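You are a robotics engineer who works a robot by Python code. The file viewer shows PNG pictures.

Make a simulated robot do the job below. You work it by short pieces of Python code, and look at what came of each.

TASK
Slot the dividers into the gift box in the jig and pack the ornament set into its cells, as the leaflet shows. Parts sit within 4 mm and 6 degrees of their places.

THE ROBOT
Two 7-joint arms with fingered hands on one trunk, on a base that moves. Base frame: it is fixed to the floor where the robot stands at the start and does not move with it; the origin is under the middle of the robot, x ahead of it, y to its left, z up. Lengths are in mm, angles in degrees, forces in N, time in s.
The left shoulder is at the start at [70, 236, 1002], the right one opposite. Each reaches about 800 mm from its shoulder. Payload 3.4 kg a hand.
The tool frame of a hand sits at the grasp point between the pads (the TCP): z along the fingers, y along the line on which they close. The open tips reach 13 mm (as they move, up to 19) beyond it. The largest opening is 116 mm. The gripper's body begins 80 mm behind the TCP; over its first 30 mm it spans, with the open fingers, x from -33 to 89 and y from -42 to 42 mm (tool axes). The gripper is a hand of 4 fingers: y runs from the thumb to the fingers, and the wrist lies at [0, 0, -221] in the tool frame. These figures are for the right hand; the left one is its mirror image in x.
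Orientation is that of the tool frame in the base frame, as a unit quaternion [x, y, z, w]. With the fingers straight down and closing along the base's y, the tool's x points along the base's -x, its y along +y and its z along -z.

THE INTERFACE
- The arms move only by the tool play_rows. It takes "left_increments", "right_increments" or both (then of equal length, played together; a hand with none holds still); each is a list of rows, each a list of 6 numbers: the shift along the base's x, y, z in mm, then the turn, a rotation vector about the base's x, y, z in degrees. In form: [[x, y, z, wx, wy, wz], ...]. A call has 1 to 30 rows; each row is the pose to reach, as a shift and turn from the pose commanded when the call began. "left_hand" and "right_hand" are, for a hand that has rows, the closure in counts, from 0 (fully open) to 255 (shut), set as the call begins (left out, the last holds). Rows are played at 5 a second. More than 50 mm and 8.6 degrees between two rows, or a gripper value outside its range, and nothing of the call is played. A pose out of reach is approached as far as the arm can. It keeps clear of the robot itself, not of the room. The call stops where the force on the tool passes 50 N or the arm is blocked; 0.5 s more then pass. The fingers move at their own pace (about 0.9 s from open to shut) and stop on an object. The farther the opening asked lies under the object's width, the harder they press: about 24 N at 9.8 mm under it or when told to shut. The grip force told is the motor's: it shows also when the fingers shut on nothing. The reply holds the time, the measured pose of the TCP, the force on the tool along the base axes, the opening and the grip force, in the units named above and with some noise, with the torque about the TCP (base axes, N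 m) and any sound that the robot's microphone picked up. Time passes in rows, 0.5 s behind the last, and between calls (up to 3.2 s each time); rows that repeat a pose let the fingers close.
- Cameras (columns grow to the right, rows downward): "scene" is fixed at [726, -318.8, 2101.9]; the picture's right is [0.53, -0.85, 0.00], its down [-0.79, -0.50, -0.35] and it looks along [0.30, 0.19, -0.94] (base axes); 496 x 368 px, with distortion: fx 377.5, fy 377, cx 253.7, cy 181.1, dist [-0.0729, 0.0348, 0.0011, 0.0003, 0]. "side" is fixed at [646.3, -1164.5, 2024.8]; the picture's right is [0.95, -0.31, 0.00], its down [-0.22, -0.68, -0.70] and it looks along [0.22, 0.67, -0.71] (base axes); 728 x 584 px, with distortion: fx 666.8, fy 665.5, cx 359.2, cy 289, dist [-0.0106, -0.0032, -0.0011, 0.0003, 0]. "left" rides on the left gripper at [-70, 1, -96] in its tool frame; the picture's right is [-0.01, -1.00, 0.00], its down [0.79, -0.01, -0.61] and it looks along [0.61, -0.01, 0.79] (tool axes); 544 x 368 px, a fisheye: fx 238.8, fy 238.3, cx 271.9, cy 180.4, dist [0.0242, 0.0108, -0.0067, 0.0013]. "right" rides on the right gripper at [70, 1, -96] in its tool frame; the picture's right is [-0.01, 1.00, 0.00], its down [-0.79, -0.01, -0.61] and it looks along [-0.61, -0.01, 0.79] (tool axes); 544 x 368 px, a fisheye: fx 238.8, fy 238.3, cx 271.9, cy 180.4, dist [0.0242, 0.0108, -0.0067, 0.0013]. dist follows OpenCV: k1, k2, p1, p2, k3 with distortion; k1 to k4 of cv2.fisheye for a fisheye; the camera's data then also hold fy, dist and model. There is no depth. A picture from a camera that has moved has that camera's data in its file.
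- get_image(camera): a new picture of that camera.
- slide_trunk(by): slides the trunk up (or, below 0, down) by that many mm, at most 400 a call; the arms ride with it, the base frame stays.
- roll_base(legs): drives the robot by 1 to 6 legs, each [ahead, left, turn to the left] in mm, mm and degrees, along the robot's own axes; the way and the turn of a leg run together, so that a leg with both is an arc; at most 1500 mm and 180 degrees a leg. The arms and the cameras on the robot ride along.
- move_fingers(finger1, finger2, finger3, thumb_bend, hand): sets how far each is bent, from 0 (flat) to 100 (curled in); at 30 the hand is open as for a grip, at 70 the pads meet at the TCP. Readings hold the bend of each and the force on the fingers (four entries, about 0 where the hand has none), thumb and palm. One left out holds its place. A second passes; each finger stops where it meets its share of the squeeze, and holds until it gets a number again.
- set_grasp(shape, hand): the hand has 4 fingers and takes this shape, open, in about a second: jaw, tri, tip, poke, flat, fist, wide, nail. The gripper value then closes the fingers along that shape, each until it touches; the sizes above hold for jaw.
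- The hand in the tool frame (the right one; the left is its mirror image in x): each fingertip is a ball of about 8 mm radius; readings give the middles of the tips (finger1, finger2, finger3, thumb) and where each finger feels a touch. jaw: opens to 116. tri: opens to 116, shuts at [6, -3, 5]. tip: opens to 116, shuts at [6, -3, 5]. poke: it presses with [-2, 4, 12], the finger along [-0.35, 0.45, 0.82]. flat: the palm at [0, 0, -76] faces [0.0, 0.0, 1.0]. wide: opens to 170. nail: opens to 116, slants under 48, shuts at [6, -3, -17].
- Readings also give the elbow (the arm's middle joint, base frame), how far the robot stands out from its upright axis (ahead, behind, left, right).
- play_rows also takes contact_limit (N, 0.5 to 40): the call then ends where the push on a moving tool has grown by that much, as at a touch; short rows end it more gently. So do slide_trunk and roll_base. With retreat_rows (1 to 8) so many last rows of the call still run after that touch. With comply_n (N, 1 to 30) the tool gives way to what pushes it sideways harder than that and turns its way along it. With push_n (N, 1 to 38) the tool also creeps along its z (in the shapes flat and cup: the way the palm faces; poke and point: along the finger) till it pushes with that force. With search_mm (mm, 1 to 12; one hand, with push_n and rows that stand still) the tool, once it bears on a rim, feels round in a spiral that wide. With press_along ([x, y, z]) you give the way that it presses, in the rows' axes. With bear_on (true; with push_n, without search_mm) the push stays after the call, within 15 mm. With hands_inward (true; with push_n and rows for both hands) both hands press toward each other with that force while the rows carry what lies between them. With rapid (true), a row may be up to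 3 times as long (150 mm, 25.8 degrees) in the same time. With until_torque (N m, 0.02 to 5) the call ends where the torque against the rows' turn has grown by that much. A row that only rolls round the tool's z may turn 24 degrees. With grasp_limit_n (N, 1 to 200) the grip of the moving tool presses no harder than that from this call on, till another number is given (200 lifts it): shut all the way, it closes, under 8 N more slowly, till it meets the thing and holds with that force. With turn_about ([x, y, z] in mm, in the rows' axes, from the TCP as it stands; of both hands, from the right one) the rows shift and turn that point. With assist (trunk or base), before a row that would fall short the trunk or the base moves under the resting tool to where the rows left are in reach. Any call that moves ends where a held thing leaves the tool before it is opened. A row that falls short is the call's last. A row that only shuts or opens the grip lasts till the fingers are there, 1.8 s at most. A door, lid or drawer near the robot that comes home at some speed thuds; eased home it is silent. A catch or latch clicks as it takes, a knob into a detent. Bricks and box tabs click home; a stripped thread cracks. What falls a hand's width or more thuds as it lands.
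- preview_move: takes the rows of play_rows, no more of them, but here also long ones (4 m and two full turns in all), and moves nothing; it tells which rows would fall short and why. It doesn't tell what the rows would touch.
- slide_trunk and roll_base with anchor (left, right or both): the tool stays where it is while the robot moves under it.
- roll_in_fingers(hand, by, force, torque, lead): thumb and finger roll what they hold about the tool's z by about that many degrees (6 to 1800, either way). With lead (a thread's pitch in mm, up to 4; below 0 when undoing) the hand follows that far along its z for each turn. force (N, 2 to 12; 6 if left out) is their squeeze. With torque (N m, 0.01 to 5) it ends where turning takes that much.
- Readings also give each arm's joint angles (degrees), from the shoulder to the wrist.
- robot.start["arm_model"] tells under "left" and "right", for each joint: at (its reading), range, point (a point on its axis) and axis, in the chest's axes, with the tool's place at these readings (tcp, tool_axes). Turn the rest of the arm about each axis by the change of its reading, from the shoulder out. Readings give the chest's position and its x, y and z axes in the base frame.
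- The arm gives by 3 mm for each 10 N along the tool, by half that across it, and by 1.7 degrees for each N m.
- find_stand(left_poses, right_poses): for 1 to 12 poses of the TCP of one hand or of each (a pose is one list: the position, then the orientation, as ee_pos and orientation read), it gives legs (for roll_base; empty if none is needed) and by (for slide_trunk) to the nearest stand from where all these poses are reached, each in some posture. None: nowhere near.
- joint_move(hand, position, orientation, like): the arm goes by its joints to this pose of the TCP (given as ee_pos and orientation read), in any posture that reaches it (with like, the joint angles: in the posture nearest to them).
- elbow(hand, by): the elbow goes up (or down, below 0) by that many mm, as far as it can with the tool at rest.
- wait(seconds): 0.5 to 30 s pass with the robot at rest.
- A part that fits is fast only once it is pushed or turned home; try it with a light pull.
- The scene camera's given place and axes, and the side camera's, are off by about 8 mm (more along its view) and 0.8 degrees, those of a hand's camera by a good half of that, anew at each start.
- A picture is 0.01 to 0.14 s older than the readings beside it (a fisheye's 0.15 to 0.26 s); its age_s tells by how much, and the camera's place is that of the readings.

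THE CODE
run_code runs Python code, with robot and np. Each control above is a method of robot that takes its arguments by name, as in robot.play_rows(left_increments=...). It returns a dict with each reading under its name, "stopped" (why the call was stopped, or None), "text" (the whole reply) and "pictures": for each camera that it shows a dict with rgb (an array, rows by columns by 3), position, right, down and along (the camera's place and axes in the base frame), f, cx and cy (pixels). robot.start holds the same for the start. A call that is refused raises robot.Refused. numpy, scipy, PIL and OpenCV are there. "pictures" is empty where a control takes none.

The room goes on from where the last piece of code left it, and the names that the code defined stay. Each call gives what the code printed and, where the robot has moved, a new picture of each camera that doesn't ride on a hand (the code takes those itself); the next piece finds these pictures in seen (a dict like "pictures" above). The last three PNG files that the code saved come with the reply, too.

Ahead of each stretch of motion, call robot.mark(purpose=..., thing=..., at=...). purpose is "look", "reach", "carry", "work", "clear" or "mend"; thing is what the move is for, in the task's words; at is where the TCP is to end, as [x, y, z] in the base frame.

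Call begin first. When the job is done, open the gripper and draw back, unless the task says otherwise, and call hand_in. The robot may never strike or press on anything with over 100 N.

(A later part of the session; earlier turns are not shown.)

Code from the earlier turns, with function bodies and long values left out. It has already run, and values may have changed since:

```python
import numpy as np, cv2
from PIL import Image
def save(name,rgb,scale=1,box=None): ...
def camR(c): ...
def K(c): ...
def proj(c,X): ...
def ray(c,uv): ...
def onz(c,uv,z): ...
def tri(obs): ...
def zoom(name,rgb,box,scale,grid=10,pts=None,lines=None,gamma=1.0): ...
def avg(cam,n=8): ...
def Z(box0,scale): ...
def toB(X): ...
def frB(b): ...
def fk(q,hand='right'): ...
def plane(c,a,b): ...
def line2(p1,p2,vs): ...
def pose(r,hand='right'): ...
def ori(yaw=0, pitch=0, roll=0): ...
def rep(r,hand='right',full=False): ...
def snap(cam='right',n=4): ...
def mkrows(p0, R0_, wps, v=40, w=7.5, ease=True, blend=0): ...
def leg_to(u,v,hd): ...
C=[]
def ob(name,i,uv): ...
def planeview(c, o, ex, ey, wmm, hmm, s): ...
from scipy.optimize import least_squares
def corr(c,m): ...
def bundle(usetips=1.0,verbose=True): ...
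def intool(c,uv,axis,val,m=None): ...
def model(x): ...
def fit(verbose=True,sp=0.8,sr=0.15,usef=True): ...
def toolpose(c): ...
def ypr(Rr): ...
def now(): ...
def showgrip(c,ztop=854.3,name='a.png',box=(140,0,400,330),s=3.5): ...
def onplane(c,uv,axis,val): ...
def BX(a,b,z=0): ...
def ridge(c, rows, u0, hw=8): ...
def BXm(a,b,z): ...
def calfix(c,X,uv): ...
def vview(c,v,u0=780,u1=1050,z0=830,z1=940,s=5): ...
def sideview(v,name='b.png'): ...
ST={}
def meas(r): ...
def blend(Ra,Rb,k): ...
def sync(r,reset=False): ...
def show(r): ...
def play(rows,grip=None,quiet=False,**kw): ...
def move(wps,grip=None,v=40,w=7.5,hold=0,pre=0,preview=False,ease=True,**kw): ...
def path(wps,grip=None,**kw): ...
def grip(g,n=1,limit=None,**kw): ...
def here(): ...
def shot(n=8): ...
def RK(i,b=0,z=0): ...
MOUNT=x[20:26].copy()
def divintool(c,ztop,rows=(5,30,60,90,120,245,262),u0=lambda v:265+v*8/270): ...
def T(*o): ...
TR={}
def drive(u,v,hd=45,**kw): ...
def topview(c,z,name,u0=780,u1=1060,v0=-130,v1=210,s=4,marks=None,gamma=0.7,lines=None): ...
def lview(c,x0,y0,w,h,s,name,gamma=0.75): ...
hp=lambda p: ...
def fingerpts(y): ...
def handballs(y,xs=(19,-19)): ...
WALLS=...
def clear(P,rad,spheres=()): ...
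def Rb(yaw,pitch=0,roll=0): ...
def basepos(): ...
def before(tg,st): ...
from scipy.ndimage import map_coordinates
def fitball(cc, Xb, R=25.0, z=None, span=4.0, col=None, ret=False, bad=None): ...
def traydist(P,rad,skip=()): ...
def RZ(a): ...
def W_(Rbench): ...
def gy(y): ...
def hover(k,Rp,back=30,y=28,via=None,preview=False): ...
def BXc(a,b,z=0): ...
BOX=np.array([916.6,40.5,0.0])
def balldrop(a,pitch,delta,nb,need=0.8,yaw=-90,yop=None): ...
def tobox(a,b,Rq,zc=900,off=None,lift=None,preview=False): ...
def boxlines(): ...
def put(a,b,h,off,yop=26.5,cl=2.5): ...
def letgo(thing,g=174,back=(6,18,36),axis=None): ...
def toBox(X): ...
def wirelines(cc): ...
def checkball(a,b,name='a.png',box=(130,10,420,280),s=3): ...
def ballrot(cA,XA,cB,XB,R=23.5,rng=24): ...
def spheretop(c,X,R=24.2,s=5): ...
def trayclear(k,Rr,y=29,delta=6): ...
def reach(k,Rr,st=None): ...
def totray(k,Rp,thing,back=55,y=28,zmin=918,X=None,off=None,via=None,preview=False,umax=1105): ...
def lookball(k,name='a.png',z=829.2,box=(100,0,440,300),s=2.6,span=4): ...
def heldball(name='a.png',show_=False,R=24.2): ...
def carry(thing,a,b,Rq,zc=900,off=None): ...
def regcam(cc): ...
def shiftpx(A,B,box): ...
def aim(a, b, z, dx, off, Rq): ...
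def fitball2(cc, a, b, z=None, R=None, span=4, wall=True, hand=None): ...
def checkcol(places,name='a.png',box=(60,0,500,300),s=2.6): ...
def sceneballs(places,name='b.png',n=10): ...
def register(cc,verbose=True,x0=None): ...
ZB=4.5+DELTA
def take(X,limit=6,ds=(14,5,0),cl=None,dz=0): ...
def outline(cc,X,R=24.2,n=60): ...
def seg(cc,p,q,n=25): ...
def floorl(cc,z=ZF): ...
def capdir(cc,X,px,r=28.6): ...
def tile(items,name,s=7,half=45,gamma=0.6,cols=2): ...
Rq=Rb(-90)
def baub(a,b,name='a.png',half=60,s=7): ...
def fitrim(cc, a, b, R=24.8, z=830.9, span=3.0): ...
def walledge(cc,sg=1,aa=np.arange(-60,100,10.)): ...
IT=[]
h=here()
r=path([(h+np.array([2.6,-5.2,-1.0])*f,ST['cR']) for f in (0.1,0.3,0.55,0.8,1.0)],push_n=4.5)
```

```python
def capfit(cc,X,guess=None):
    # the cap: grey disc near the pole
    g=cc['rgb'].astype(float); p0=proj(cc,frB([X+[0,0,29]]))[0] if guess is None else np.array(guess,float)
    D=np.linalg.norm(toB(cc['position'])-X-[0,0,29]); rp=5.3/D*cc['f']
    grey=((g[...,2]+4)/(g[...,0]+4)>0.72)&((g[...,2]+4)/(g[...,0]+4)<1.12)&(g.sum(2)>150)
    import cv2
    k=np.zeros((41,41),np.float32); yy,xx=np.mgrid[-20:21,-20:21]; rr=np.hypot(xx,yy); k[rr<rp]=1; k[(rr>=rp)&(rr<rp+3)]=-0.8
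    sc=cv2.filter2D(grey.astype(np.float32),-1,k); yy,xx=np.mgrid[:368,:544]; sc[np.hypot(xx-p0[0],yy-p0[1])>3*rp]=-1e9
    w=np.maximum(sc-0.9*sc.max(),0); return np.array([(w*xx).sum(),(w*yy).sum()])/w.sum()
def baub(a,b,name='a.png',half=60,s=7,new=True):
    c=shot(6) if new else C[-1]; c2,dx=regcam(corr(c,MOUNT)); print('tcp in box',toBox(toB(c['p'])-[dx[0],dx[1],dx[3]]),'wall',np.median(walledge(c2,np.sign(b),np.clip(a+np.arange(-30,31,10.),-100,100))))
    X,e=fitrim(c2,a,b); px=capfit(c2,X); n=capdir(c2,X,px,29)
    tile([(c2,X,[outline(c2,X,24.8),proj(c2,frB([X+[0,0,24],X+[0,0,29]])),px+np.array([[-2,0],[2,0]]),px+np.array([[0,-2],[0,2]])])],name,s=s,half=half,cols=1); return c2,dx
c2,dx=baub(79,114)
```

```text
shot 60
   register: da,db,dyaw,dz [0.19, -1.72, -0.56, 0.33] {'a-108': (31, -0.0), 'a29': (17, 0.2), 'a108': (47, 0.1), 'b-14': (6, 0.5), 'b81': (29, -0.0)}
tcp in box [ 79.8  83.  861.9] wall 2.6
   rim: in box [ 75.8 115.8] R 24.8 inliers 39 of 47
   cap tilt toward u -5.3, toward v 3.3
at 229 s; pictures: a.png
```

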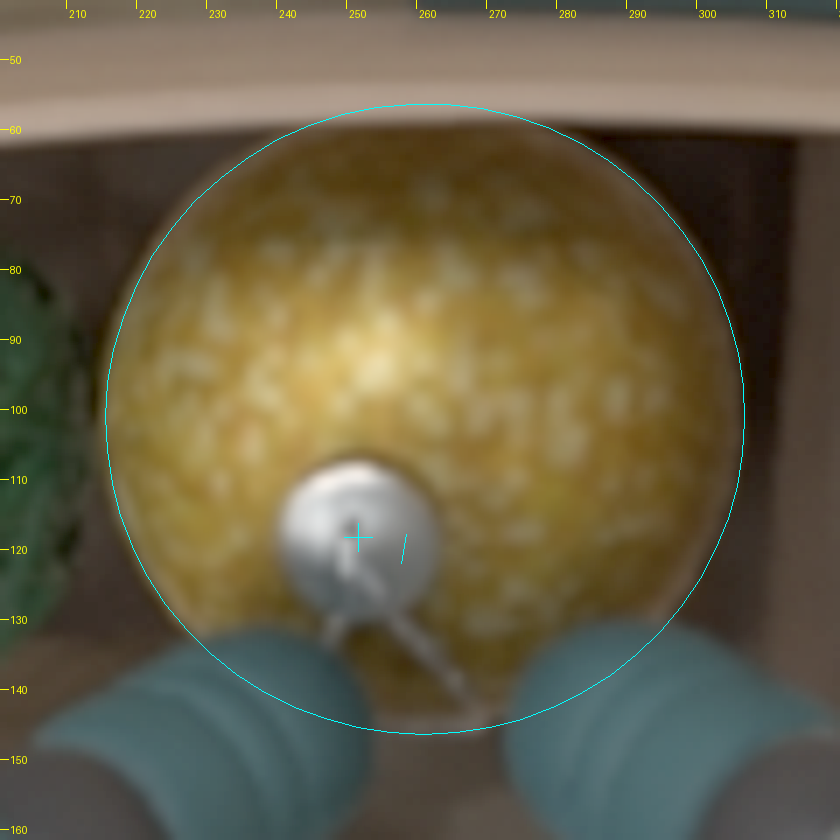

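```python
h=here(); print(h)
r=path([(h+np.array([6.0,-3.6,-0.2])*f,ST['cR']) for f in (0.15,0.4,0.7,1.0)]); print(r.get('right_touch'))
```

```text
[996.7 121.8 861. ]
t 230.2 stop None | est [1002.2  118.8  860.8] [-89.73, -0.51, 0.27] meas [1002.   119.   860.7] F [-0.5 -0.4 -0.7] M [0.02, 0.01, -0.01] gap 9.1 grip 0.0 ff [0.0, 0.0, 0.1, 0.0, 0.1, 0.0]
   tips [[19.3, 11.9, 5.4], [-19.0, 12.1, 5.3], [-19.0, -12.4, 4.8], [18.9, -12.2, 4.8]] q [79.0, 46.4, -84.5, 76.8, 83.7, -85.7, 74.2] chest 1146.6 base [405.8 -64.6] 44.5
None
at 230 s; pictures: scene, side
```

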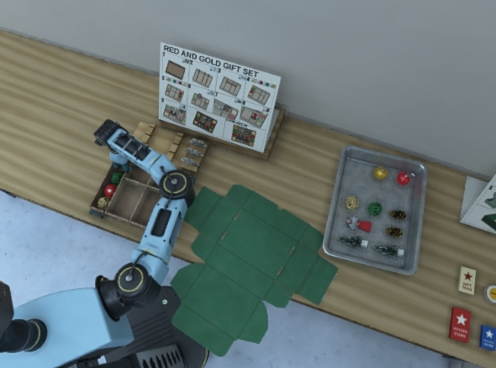

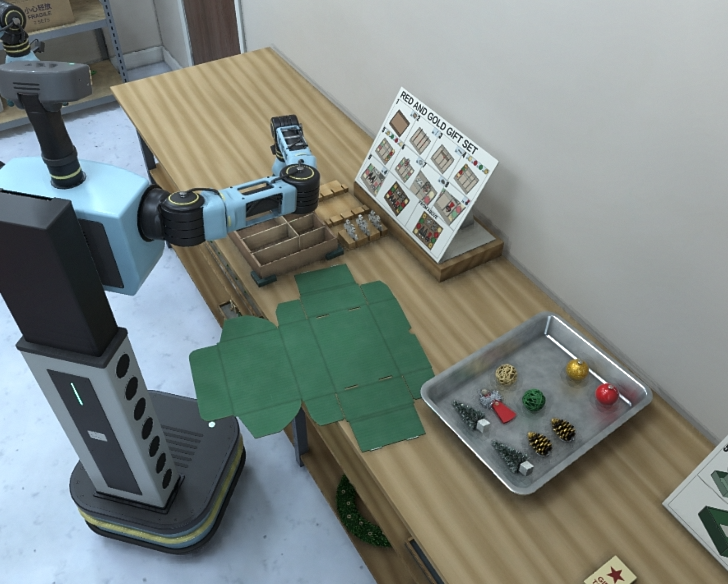

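```python
c2,dx=baub(78.5,114.5)
```

```text
shot 61
   register: da,db,dyaw,dz [1.35, -3.03, -0.45, 0.01] {'a-108': (24, -0.3), 'a29': (18, 0.7), 'a108': (48, -0.0), 'b-14': (7, 0.9), 'b81': (34, -0.1)}
tcp in box [ 84.2  81.3 860.7] wall 2.2
   rim: in box [ 78.9 118.4] R 24.9 inliers 66 of 66
   cap tilt toward u 2.0, toward v 7.3
at 230 s; pictures: a.png
```

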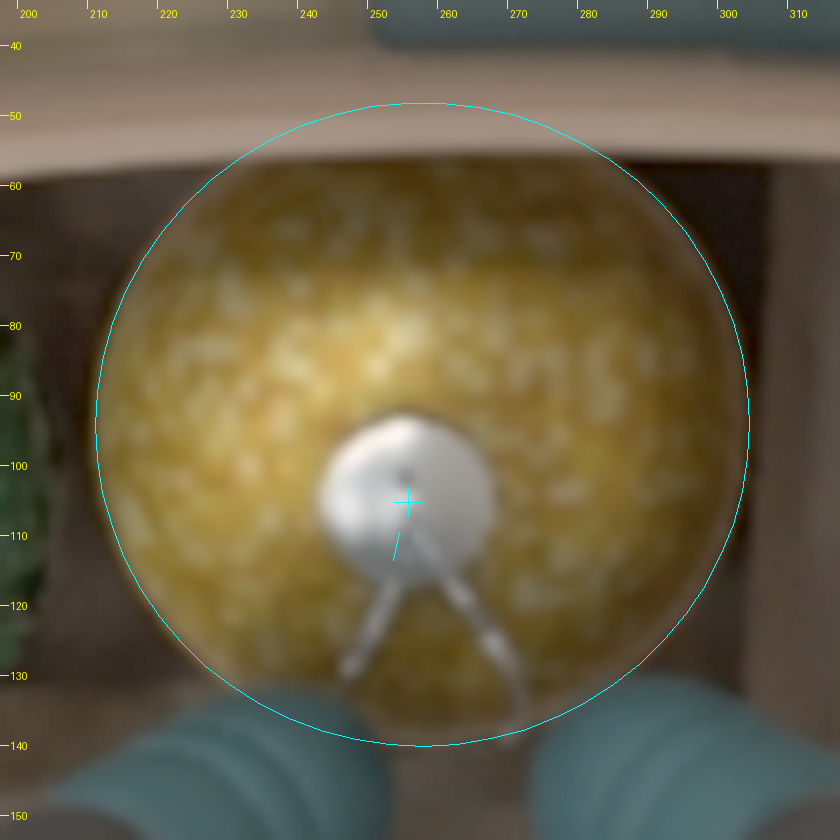

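```python
h=here(); d=np.array([79.3-84.2,115.6-81.3,0]); t1=h+d; t1[2]=860.3
r=path([(h+[0,0,6],W_(Rq)),(h+d*0.2+[0,0,15],W_(Rq)),(h+d*0.6+[0,0,17],W_(Rq)),(h+d*0.95+[0,0,14],W_(Rq)),(t1+[0,0,6],W_(Rq)),(t1+[0,0,2],W_(Rq)),(t1,W_(Rq))]); print(r.get('right_touch'))
```

```text
t 232.0 stop None | est [998.6 152.6 860.5] [-90.14, 0.1, -0.12] meas [999.1 152.5 860.5] F [-0.5  0.   0.2] M [0.01, 0.02, 0.02] gap 9.1 grip 0.1 ff [0.0, 0.0, 0.0, 0.1, 0.0, 0.0]
   tips [[19.3, 11.9, 5.4], [-19.0, 12.1, 5.3], [-19.0, -12.4, 4.8], [18.9, -12.2, 4.8]] q [79.3, 39.3, -84.0, 69.9, 82.3, -86.5, 75.0] chest 1146.6 base [405.8 -64.6] 44.6
None
at 232 s; pictures: scene, side
```

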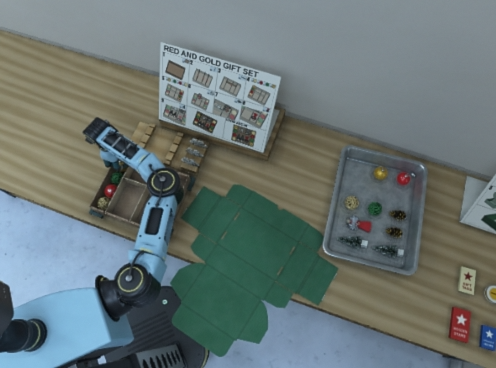

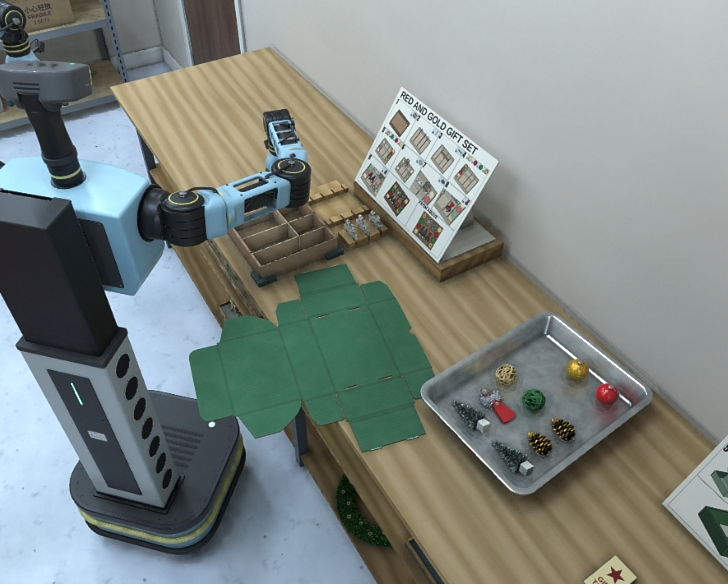

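```python
c=shot(6); c2,dx=regcam(corr(c,MOUNT)); print('tcp in box',toBox(toB(c['p'])-[dx[0],dx[1],dx[3]]),'wall',walledge(c2))
Xg=BXc(78.9,118.2,830.9)
tile([(c2,Xg,[outline(c2,Xg,24.8),proj(c2,frB([Xg+[0,0,24],Xg+[0,0,29]]))]+wirelines(c2))],'a.png',s=6,half=70,cols=1)
```

```text
shot 62
   register: da,db,dyaw,dz [-1.92, -3.52, 0.41, -3.24] {'a-108': (28, 0.2), 'a29': (22, -0.1), 'a108': (51, 0.0), 'b-14': (1, 0.9), 'b81': (22, -0.1)}
tcp in box [ 83.9 115.6 863.7] wall [0.2 1.4 1.6 1.6 1.2 0.8 1.2 0.8 0.6 1.  0.8 0.6 0.6 0.6 0.4 0.6]
at 232 s; pictures: a.png
```

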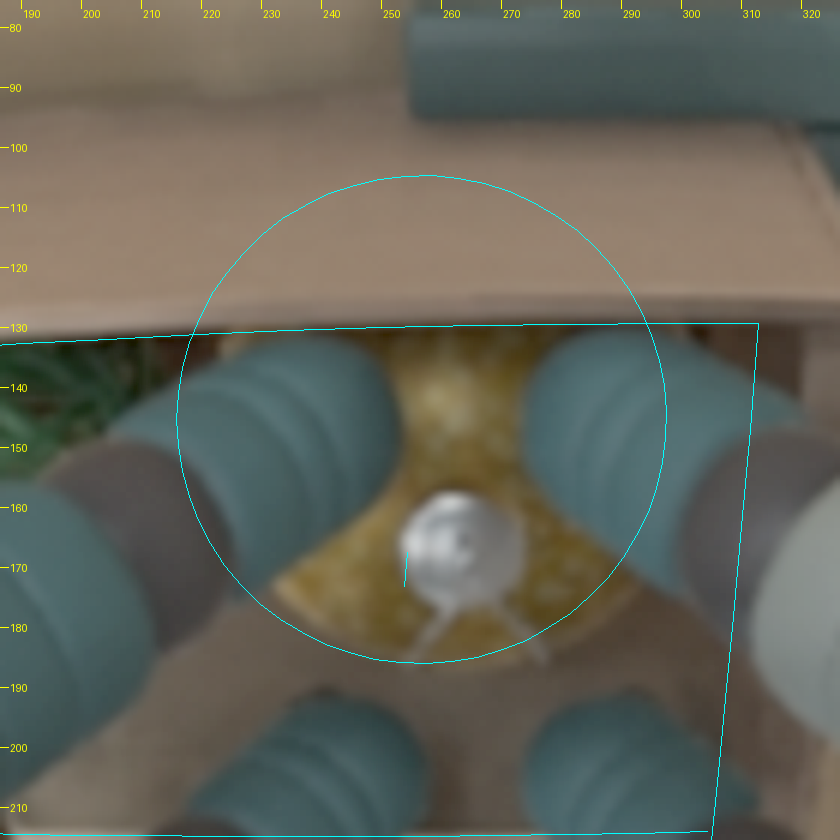

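```python
h=here(); print(h)
r=path([(h+np.array(d),W_(Rq)) for d in ([0,0,-1.5],[0.2,-0.7,-2.6],[0.5,-1.6,-2.8],[0.7,-2.5,-2.8])]); print(r.get('right_touch'))
```

```text
[998.  152.8 860.4]
t 233.1 stop None | est [998.3 150.4 858. ] [-90.16, 0.11, -0.09] meas [998.  150.5 858.2] F [0.2 0.3 0.3] M [0.0, 0.01, -0.02] gap 9.1 grip 0.1 ff [0.0, 0.0, 0.0, 0.0, 0.0, 0.1]
   tips [[19.3, 11.9, 5.4], [-19.0, 12.1, 5.3], [-19.0, -12.4, 4.8], [18.9, -12.2, 4.8]] q [79.0, 39.7, -84.0, 70.6, 82.1, -86.2, 75.2] chest 1146.6 base [405.8 -64.6] 44.5
None
at 233 s; pictures: scene, side
```

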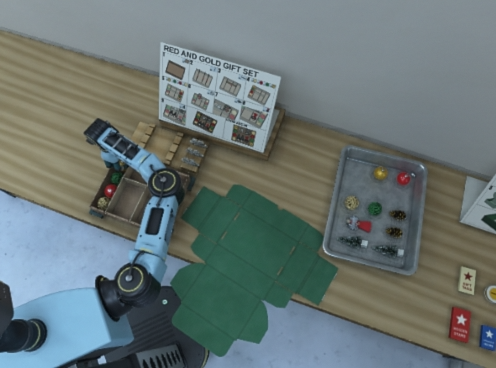

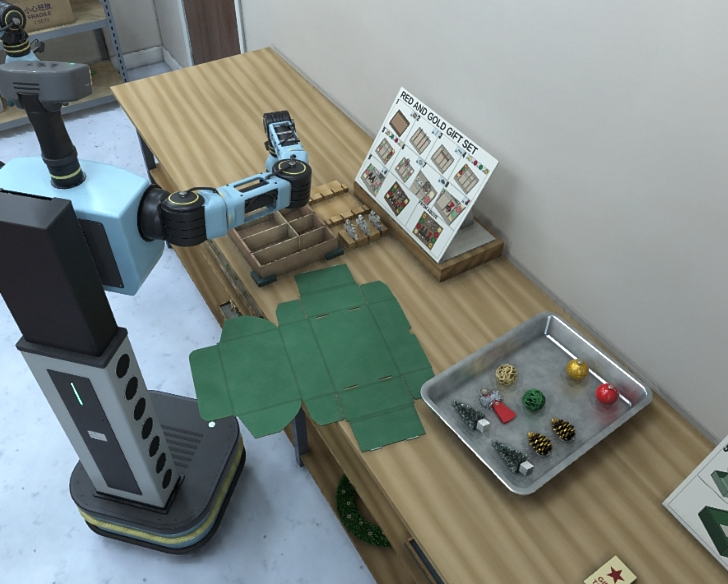

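```python
c=shot(6); cc=corr(c,MOUNT); dx=np.array([0.6,-2.2,-0.3,0.0])
def fixcam(cc,x):
    c2=dict(cc); Rz_=RZ(-x[2]); cen=frB([BOX[0],BOX[1],0])
    c2['position']=cen+Rz_.apply(cc['position']-frB([x[0],x[1],x[3]])-cen); c2['right'],c2['down'],c2['along']=Rz_.apply(camR(cc)); return c2
c2=fixcam(cc,dx); print('tcp in box',toBox(toB(c['p'])-[dx[0],dx[1],dx[3]]),'wall',walledge(c2))
Xg=BXc(80,114,830.9)
tile([(c2,Xg,[outline(c2,Xg,24.8),proj(c2,frB([Xg+[0,0,24],Xg+[0,0,29]]))]+wirelines(c2))],'a.png',s=6,half=70,cols=1)
```

```text
shot 63
tcp in box [ 81.1 112.1 858. ] wall [-0.6 -0.4 -0.6 -0.8 -0.4 -0.6 -0.4 -0.4 -0.6 -0.2 -0.2 -0.2 -0.2  0.  -0.2  0.2]
at 233 s; pictures: a.png
```

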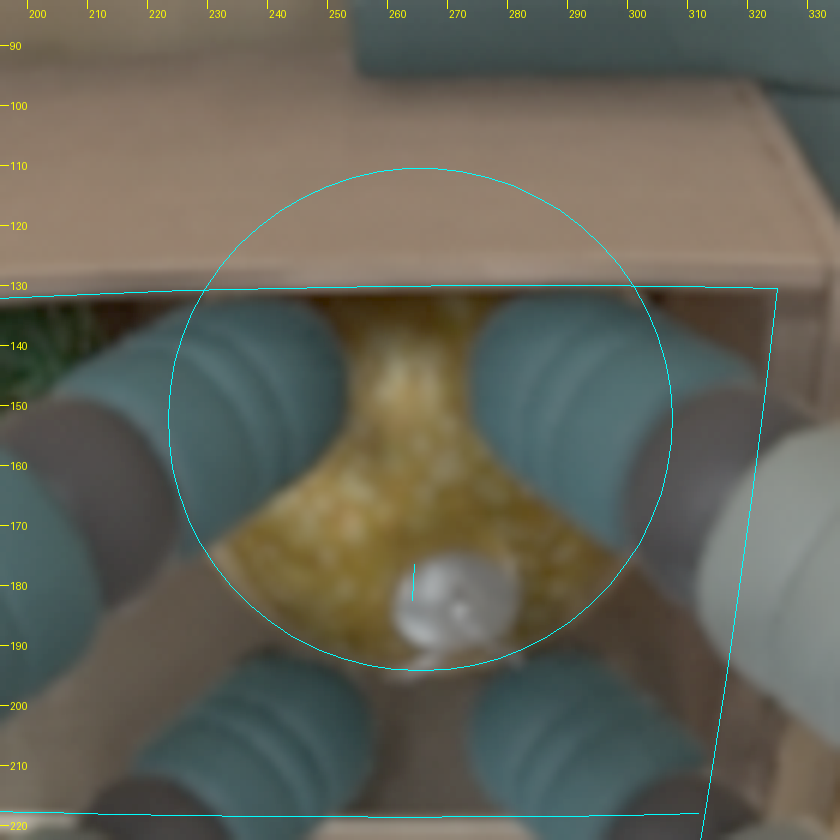

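```python
h=here(); print(h)
r=path([(h+np.array(d),W_(Rq)) for d in ([-0.4,0.8,-0.5],[-1.2,1.1,-1.0],[-2.0,1.1,-1.2])]); print(r.get('right_touch'))
```

```text
[998.5 150.3 857.8]
t 233.8 stop None | est [996.5 151.7 856.6] [-90.15, 0.14, -0.07] meas [996.5 151.8 856.6] F [-0.4  0.1  1.2] M [-0.01, -0.03, 0.0] gap 9.2 grip 0.1 ff [0.2, 0.4, 0.0, 0.0, 0.0, 0.1]
   tips [[19.3, 11.9, 5.4], [-19.0, 12.1, 5.3], [-18.3, -12.7, 5.1], [18.9, -12.2, 4.8]] q [78.9, 39.5, -84.0, 70.6, 82.0, -86.1, 75.5] chest 1146.6 base [405.8 -64.6] 44.5
[None, [-13.4, 13.7, 14.1], None, None]
at 234 s; pictures: scene, side
```

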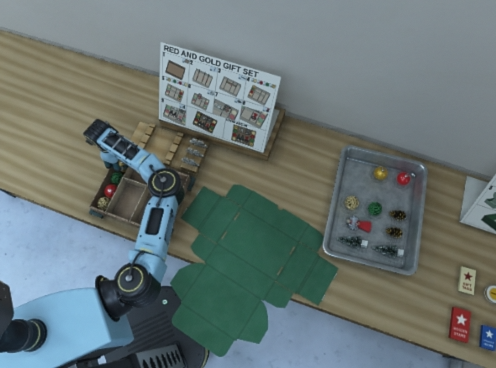

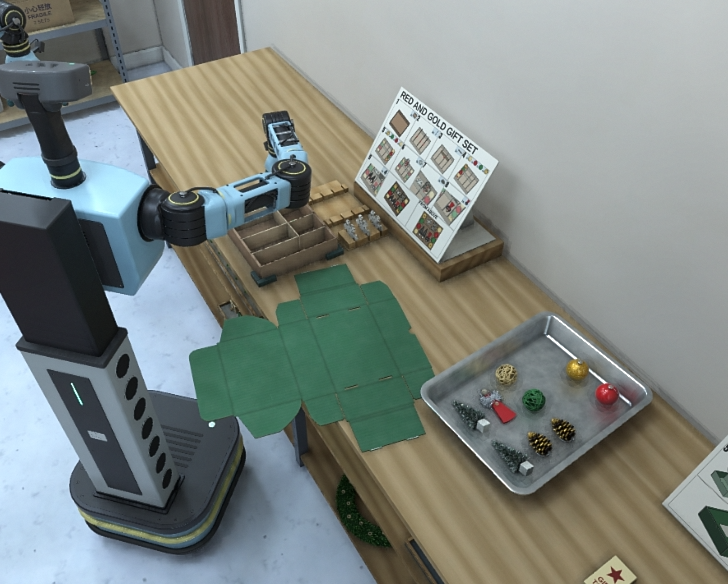

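```python
c=shot(6); cc=corr(c,MOUNT)
c2=fixcam(cc,dx); print('tcp in box',toBox(toB(c['p'])-[dx[0],dx[1],dx[3]]),'wall',walledge(c2))
Xg=BXc(79,114,830.9)
tile([(c2,Xg,[outline(c2,Xg,24.8),proj(c2,frB([Xg+[0,0,24],Xg+[0,0,29]]))]+wirelines(c2))],'a.png',s=6,half=70,cols=1)
```

```text
shot 64
tcp in box [ 79.3 113.4 856.6] wall [0.6 1.4 1.4 1.2 1.6 1.2 1.6 1.4 1.4 1.8 1.6 1.6 1.8 2.  2.2 2.2]
at 234 s; pictures: a.png
```

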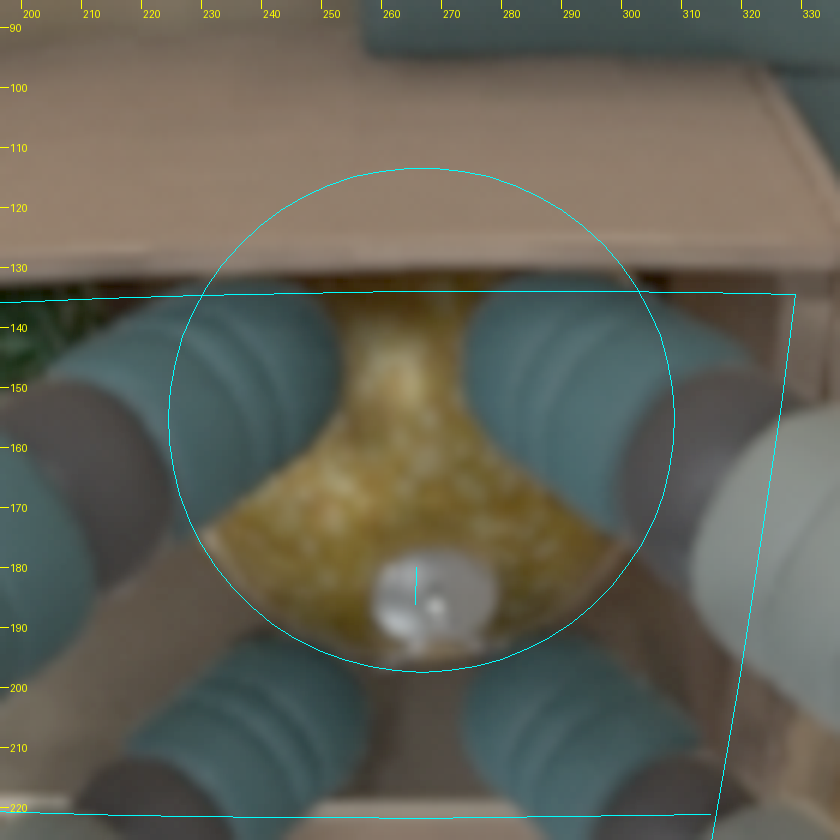

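```python
h=here()
robot.mark(purpose='mend',thing='red bauble, left column',at=frB(BXc(-26,112,857)).tolist())
t1=np.array([916.6+0.6-28.5,40.5-2.2+110.6,863.5])
r=path([(h+[0,0,4],W_(Rq)),(h+[-3,0,15],W_(Rq)),(h+[-30,-1,22],W_(Rq)),(h+[-70,-2,22],W_(Rq)),(t1+[8,0,14],W_(Rq)),(t1+[0,0,6],W_(Rq)),(t1,W_(Rq))])
```

```text
t 235.8 stop None | est [887.6 148.7 863.6] [-89.85, 0.0, 0.07] meas [887.  148.6 863.7] F [ 0.5 -0.4 -0.3] M [-0.08, 0.01, 0.0] gap 9.2 grip 0.0 ff [0.0, 0.0, 0.1, 0.0, 0.0, 0.0]
   tips [[19.3, 11.9, 5.4], [-19.0, 12.1, 5.3], [-18.3, -12.7, 5.1], [18.9, -12.2, 4.8]] q [77.8, 44.3, -85.0, 96.7, 80.8, -87.4, 96.4] chest 1146.3 base [405.8 -64.6] 44.5
at 236 s; pictures: scene, side
```

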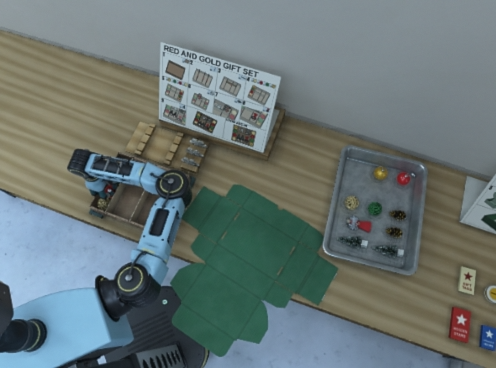

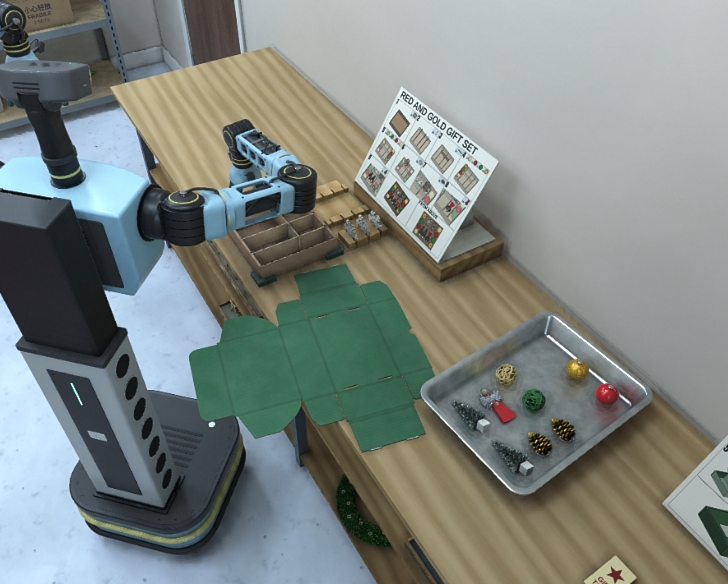

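```python
c=shot(6); cc=corr(c,MOUNT); c2,dx=regcam(cc); print('tcp in box',toBox(toB(c['p'])-[dx[0],dx[1],dx[3]]),'wall',walledge(c2))
Xg=BXc(-28.6,109.6,830.9)
tile([(c2,Xg,[outline(c2,Xg,24.8),proj(c2,frB([Xg+[0,0,24],Xg+[0,0,29]]))]+wirelines(c2))],'a.png',s=6,half=70,cols=1)
zoom('b.png',c['rgb'],(60,90,480,290),3,grid=0,gamma=0.7,lines=wirelines(c2)+[outline(c2,BXc(a,112.5,830.9),24.8) for a in (-81,27,81)])
```

```text
shot 65
   register: da,db,dyaw,dz [0.91, -0.05, -0.05, 1.86] {'a-108': (18, -0.0), 'a108': (37, 0.0), 'b81': (15, 0.0)}
tcp in box [-29.9 108.3 861.8] wall [0.8 0.8 1.  0.8 0.8 0.4 0.2 0.2 0.2 0.4 0.6 0.2 0.6 0.4 0.  0.4]
at 236 s; pictures: a.png, b.png
```

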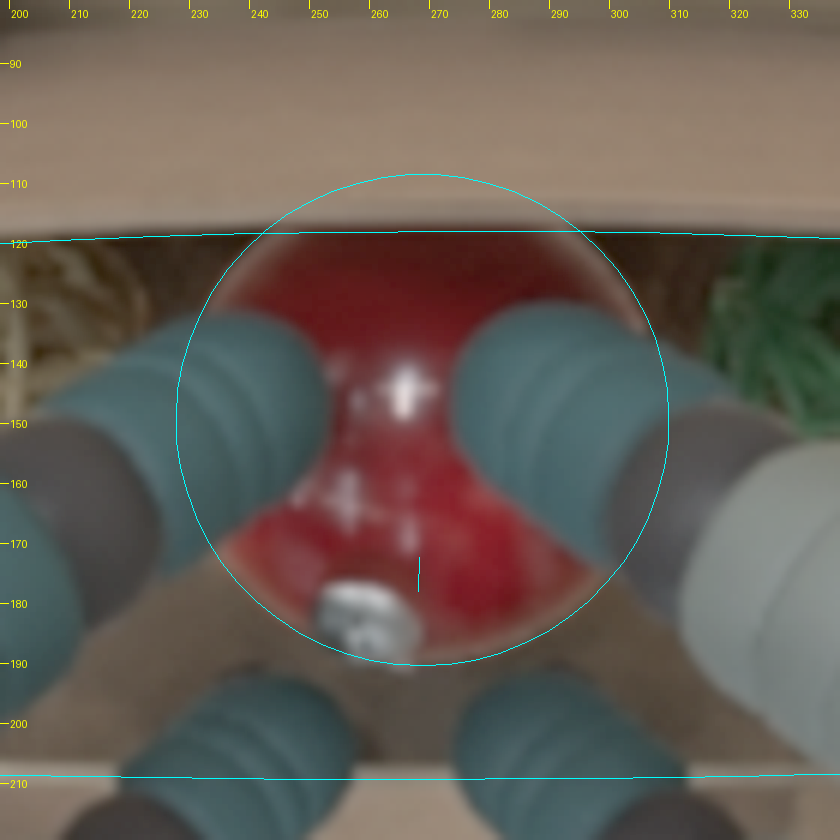

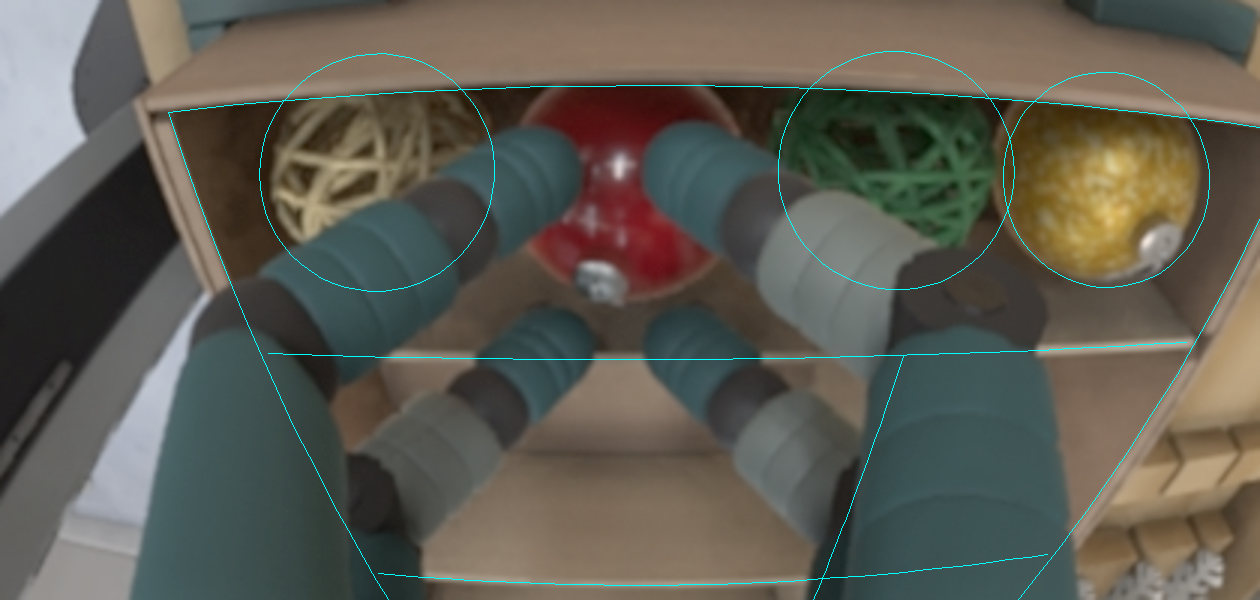

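```python
h=here(); print(h); p0=toB(ST['p']); e=h-p0
r=path([(p0+e+np.array(d),W_(Rq)) for d in ([1.5,1.8,-2.5],[2.6,3.0,-4.8],[3.4,3.7,-6.2],[3.9,4.1,-6.9])]); print(r.get('right_touch'))
```

```text
[888.2 148.8 863.6]
t 237.2 stop None | est [891.7 153.1 856.4] [-89.81, -0.02, 0.04] meas [891.5 153.2 856.2] F [ 0.1 -0.   0.7] M [0.03, 0.03, 0.02] gap 9.3 grip 0.0 ff [0.1, 0.2, 0.9, 0.0, 0.7, 0.0]
   tips [[19.3, 11.9, 5.4], [-19.0, 12.1, 5.3], [-18.3, -12.7, 5.1], [18.7, -12.9, 3.1]] q [77.3, 43.2, -85.1, 94.7, 80.4, -86.8, 95.4] chest 1146.3 base [405.8 -64.6] 44.6
[None, None, [-13.7, -14.3, 14.2], [13.5, -13.1, 14.0]]
at 237 s; pictures: scene, side
```

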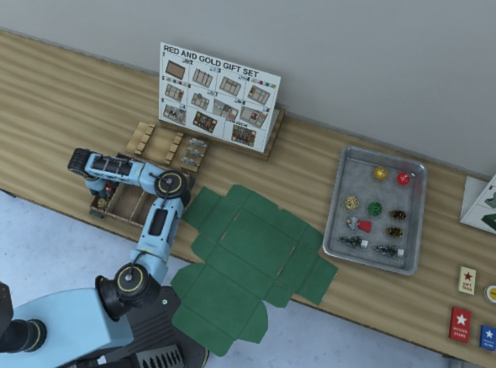

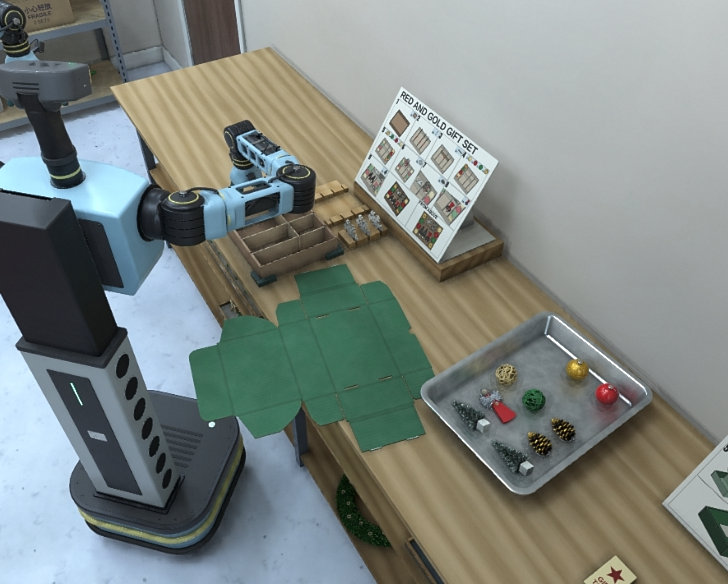

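```python
c=shot(6); cc=corr(c,MOUNT); c2,dx=regcam(cc); print('tcp in box',toBox(toB(c['p'])-[dx[0],dx[1],dx[3]]),'wall',walledge(c2))
Xg=BXc(-26.2,112.3,830.9)
tile([(c2,Xg,[outline(c2,Xg,24.8),proj(c2,frB([Xg+[0,0,24],Xg+[0,0,29]]))]+wirelines(c2))],'a.png',s=6,half=70,cols=1)
```

```text
shot 66
   register: da,db,dyaw,dz [1.57, 0.08, -0.2, 1.09] {'a-108': (9, 0.0), 'a29': (4, -1.2), 'a108': (35, -0.1), 'b81': (16, -0.0)}
tcp in box [-26.5 112.5 855.3] wall [0.4 0.4 0.2 0.2 0.4 0.6 0.4 0.2 0.2 0.2 0.2 0.4 0.6 0.2 0.4 0.4]
at 237 s; pictures: a.png
```

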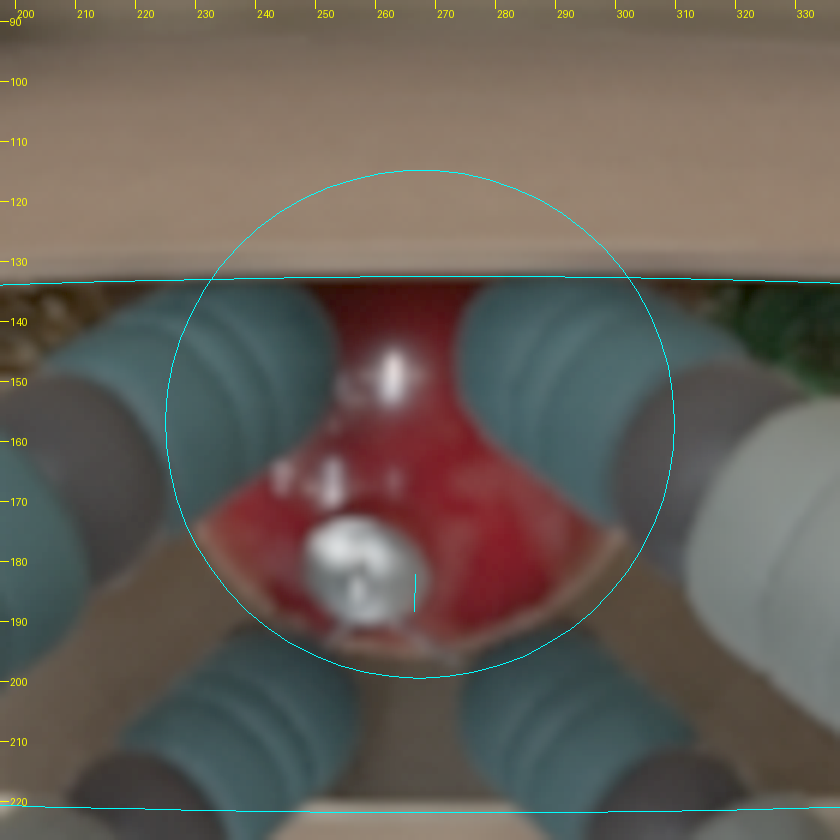

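```python
h=here(); print(h)
r=path([(h+np.array(d),W_(Rq)) for d in ([0.8,-0.4,0],[1.6,-0.8,0],[2.2,-1.1,0])]); print(r.get('right_touch'))
```

```text
[891.9 153.  856.5]
t 238.4 stop None | est [894.3 152.4 856.9] [-89.81, -0.06, 0.08] meas [894.4 152.6 857. ] F [-0.2  0.5  1.3] M [0.04, -0.01, 0.03] gap 8.5 grip 0.1 ff [1.1, 0.8, 0.4, 0.0, 1.6, 0.0]
   tips [[19.3, 13.1, 5.4], [-19.4, 12.8, 5.1], [-18.5, -11.6, 4.1], [19.4, -12.6, 5.7]] q [77.3, 43.3, -85.1, 94.3, 80.4, -86.6, 94.9] chest 1146.3 base [405.8 -64.6] 44.6
[[14.7, 13.8, 13.7], [-13.5, 14.1, 14.3], [-13.5, -12.8, 13.9], [14.5, -14.1, 13.7]]
at 239 s; pictures: scene, side
```

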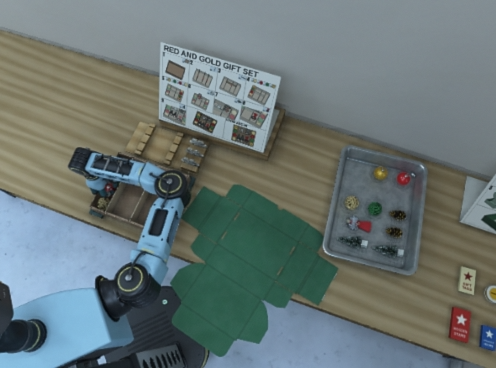

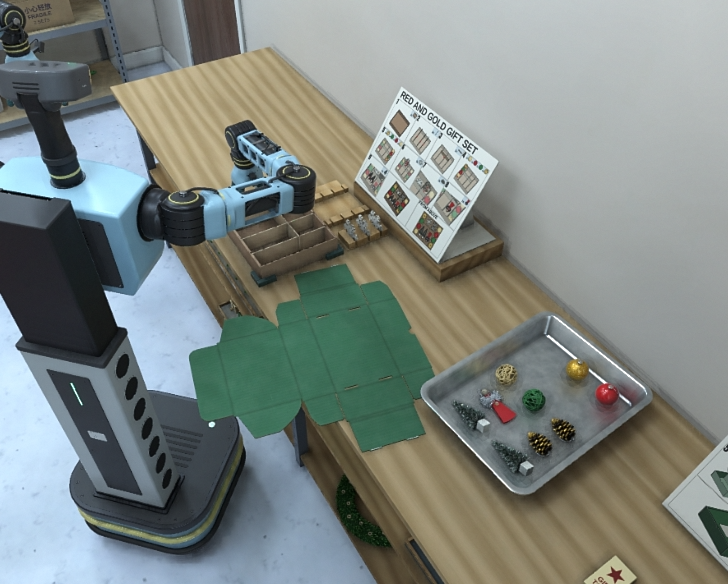

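```python
c=shot(6); cc=corr(c,MOUNT); c2,dx=regcam(cc); print('tcp in box',toBox(toB(c['p'])-[dx[0],dx[1],dx[3]]),'wall',walledge(c2))
Xg=BXc(-25.4,112.5,830.9)
tile([(c2,Xg,[outline(c2,Xg,24.8),proj(c2,frB([Xg+[0,0,24],Xg+[0,0,29]]))]+wirelines(c2))],'a.png',s=6,half=70,cols=1)
```

```text
shot 67
   register: da,db,dyaw,dz [1.44, -0.45, -0.08, 1.71] {'a-108': (11, 0.1), 'a29': (8, -0.4), 'a108': (34, 0.0), 'b81': (14, 0.1)}
tcp in box [-23.7 112.4 855.2] wall [1.  0.6 0.8 0.6 0.4 0.6 0.6 0.6 0.4 0.4 0.4 0.6 0.8 0.2 0.4 0.6]
at 239 s; pictures: a.png
```

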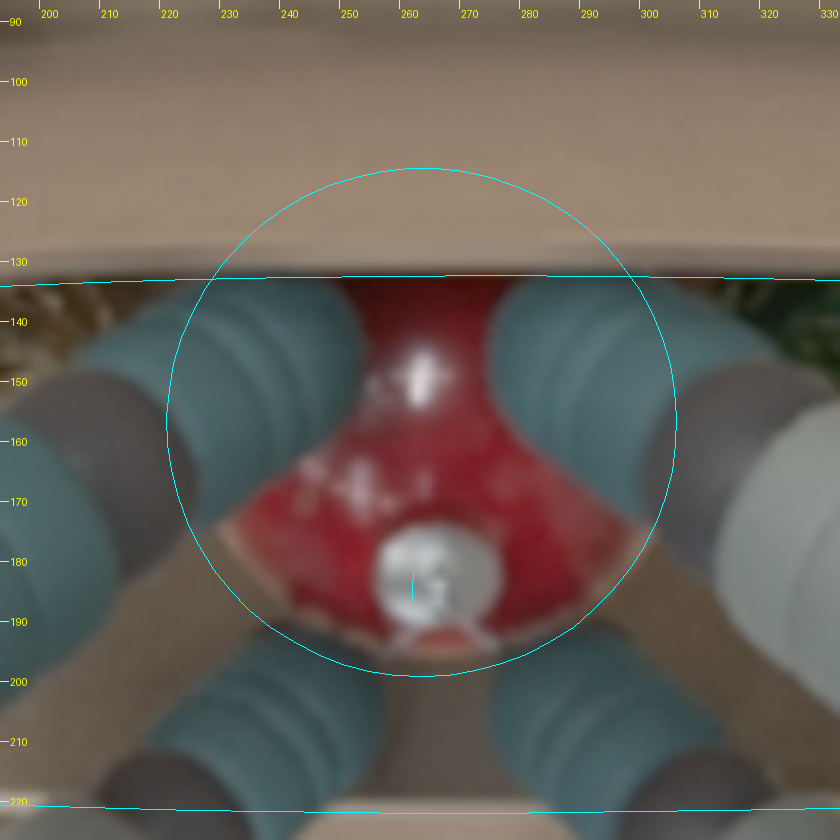

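```python
h=here(); print(h)
r=path([(h+np.array(d),W_(Rq)) for d in ([-0.7,-0.2,0],[-1.3,-0.3,0],[-1.3,-0.3,0.3],[-1.3,-0.3,4],[-1.3,-3,18],[0,-25,42])]); print(r.get('right_touch'))
```

```text
[894.2 152.1 856.7]
t 240.8 stop None | est [893.9 127.1 898. ] [-89.85, -0.0, 0.14] meas [893.7 127.1 897.6] F [-0.2  0.5 -0.1] M [0.01, -0.02, -0.01] gap 8.0 grip 0.1 ff [0.1, 0.0, 0.0, 0.1, 0.0, 0.1]
   tips [[18.2, 12.9, 4.8], [-18.9, 12.7, 3.6], [-19.8, -13.3, 5.1], [19.2, -12.3, 5.0]] q [79.9, 49.2, -82.1, 101.4, 83.5, -91.3, 95.8] chest 1146.3 base [405.8 -64.6] 44.6
None
at 241 s; pictures: scene, side
```

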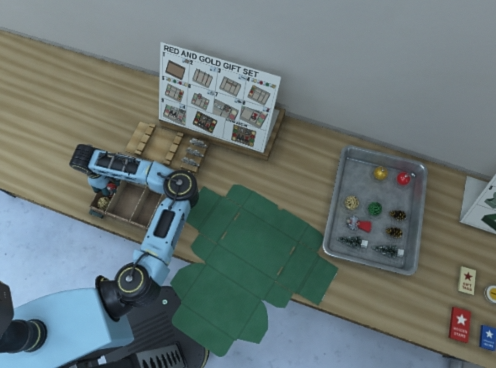

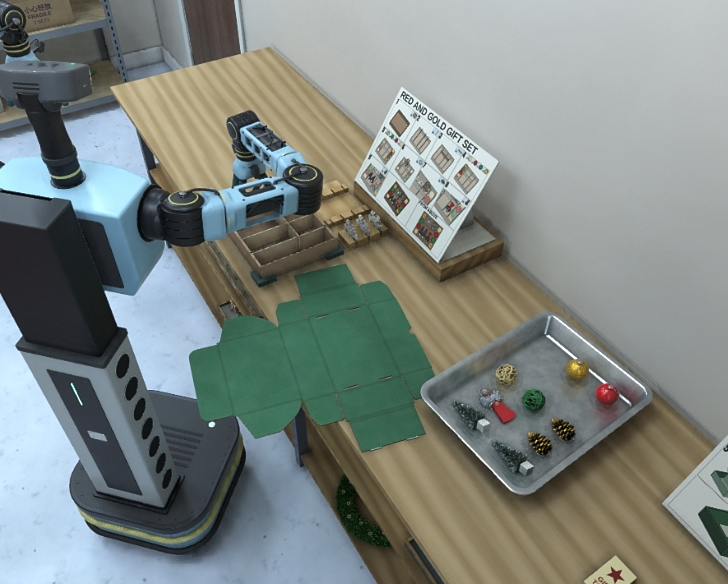

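```python
c=shot(6); cc=corr(c,MOUNT); c2,dx=regcam(cc); print('tcp in box',toBox(toB(c['p'])-[dx[0],dx[1],dx[3]]),'wall',walledge(c2))
L=[]
for a,b in ((-25.3,112.5),(79,114)):
    X,e=fitrim(c2,a,b); px=capfit(c2,X); capdir(c2,X,px,29); L+=[px+np.array([[-2,0],[2,0]]),px+np.array([[0,-2],[0,2]])]
for a,b in ((-80.5,112.5),(25.5,113.5)): fitrim(c2,a,b,R=24.4)
zoom('b.png',c['rgb'],(130,30,460,160),4,grid=0,gamma=0.7,lines=L+wirelines(c2)+[outline(c2,BXc(a,112.5,830.9),24.8) for a in (-81,-27,27,81)])
```

```text
shot 68
   register: da,db,dyaw,dz [1.6, -0.41, -0.04, 2.12] {'a-108': (29, 0.0), 'a29': (7, -0.4), 'a108': (35, -0.0), 'b-14': (1, -0.7), 'b81': (25, 0.0)}
tcp in box [-24.3  87.  895.8] wall [0.4 0.2 0.2 0.4 0.2 0.4 0.  0.  0.2 0.2 0.4 0.6 0.  0.2 0.  0.2]
   rim: in box [-25.4 111.9] R 24.6 inliers 92 of 99
   cap tilt toward u -3.5, toward v -1.2
   rim: in box [ 77.  113.5] R 24.6 inliers 82 of 95
   cap tilt toward u -0.6, toward v -0.3
   rim: in box [-78.7 112.4] R 23.6 inliers 65 of 97
   rim: in box [ 24.4 108.2] R 22.9 inliers 9 of 10
at 241 s; pictures: b.png
```

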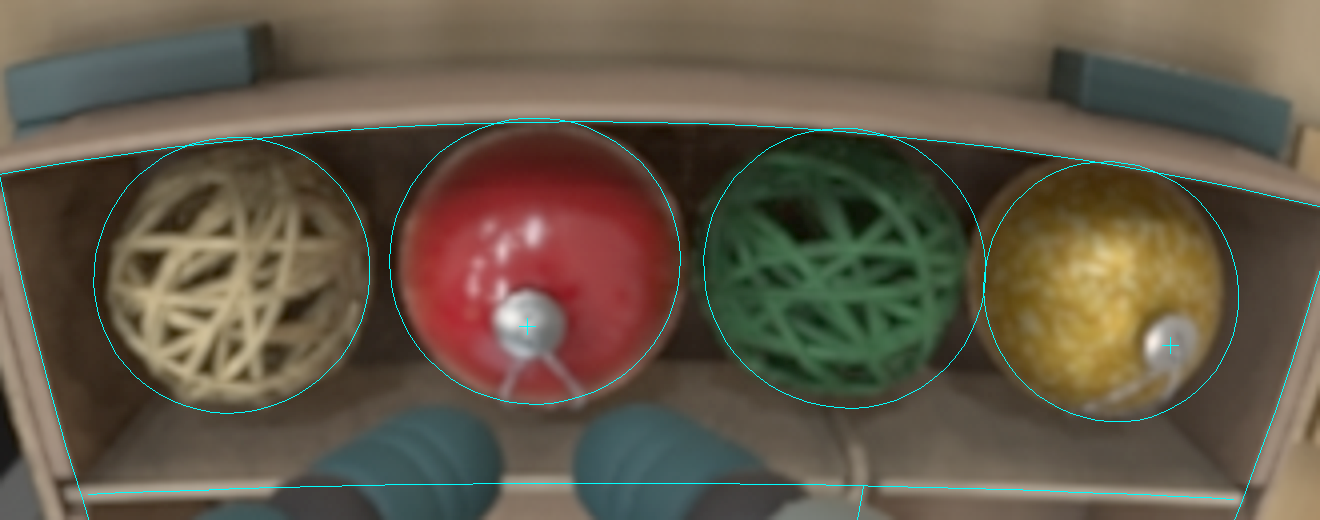

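```python
for a in (-64,-68,-72,-76,-81):
    print(a,[(p,balldrop(a,p,3,[],need=0.3)) for p in (0,-8,-12,-16,-20,-24,-28)])
print(WALLS)
for p in (0,-6,-12):
    Rp=RZ(125)*Rb(-90,p); print(p,trayclear('gold2',Rp,28,3),reach('gold2',Rp,(510,-650)))
cc=corr(C[51],MOUNT); X=fitball(cc,TR['gold2']+[0,0,1.5],R=24.5)
Image.fromarray(spheretop(cc,X,s=8)).save('a.png')
```

```text
-64 [(0, 10.5), (-8, 1.5), (-12, 5.0), (-16, 9.5), (-20, 14.0), (-24, 18.5), (-28, 23.0)]
-68 [(0, 14.5), (-8, 6.0), (-12, 5.0), (-16, 9.5), (-20, 14.0), (-24, 18.5), (-28, 23.0)]
-72 [(0, 22.5), (-8, 15.0), (-12, 9.5), (-16, 9.5), (-20, 14.0), (-24, 18.5), (-28, 23.0)]
-76 [(0, 29.0), (-8, 24.5), (-12, 22.0), (-16, 19.0), (-20, 14.5), (-24, 18.5), (-28, 23.0)]
-81 [(0, 31.0), (-8, 27.5), (-12, 25.5), (-16, 23.5), (-20, 21.5), (-24, 19.5), (-28, 23.0)]
[(108, 115, -143, 143, 856), (-115, -108, -143, 143, 856), (-115, 115, 141.5, 143.5, 856), (-115, 115, -143.5, -141.5, 856), (-110, 110, 79.8, 82.6, 853.5), (-110, 110, -15.9, -13.1, 853.5), (-110, 110, -82.6, -79.8, 853.5), (27.6, 30.4, -85.5, 85.5, 853.5), (-200, 200, -200, 200, 806.3)]
0 ('wall0', 10.8) 561
-6 ('wall0', 13.1) 548
-12 ('floor', 13.3) 537
   ball [1279.2 -752.4  831. ] R 24.5 inliers 60 of 66
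at 241 s; pictures: a.png
```

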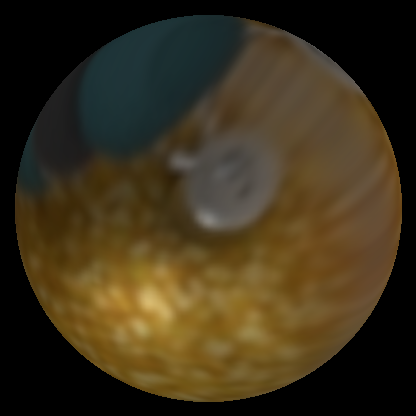

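```python
TR['gold2']=np.array([1279.3,-752.6,829.6]); TRAYST=(506,-645)
Rp=RZ(125)*Rb(-90,-14); print(trayclear('gold2',Rp,28,3),reach('gold2',Rp))
r=totray('gold2',Rp,'gold bauble, right column')
tg=TR['gold2']-Rp.apply([0,0,ZB+30])
hover('gold2',Rp,via=[(tg-Rp.apply([0,0,26])+[-8,0,0],None)],preview=True)
```

```text
('floor', 12.7) 537
t 249.3 stop None | est [1205.3 -729.   918.3] [34.68, 7.82, -11.52] meas [1205.3 -729.   918.3] F [-0.7 -0.3  0.1] M [-0.0, 0.04, -0.02] gap 40.5 grip 0.1 ff [0.0, 0.1, 0.1, 0.0, 0.0, 0.0]
   tips [[19.1, 27.8, 4.2], [-18.7, 27.6, 3.8], [-18.5, -27.8, 4.4], [19.4, -28.2, 4.9]] q [79.8, 82.7, -80.8, 88.3, 75.3, -92.8, -75.0] chest 1146.2 base [ 508.  -641.6] 45.2
3 every row is in reach
right fingertips at the last pose, as now bent (base frame): [[1379.0, -429.0, 855.0], [1404.0, -401.0, 855.0], [1445.0, -437.0, 869.0], [1420.0, -466.0, 868.0]]
at 249 s; pictures: scene, side
```

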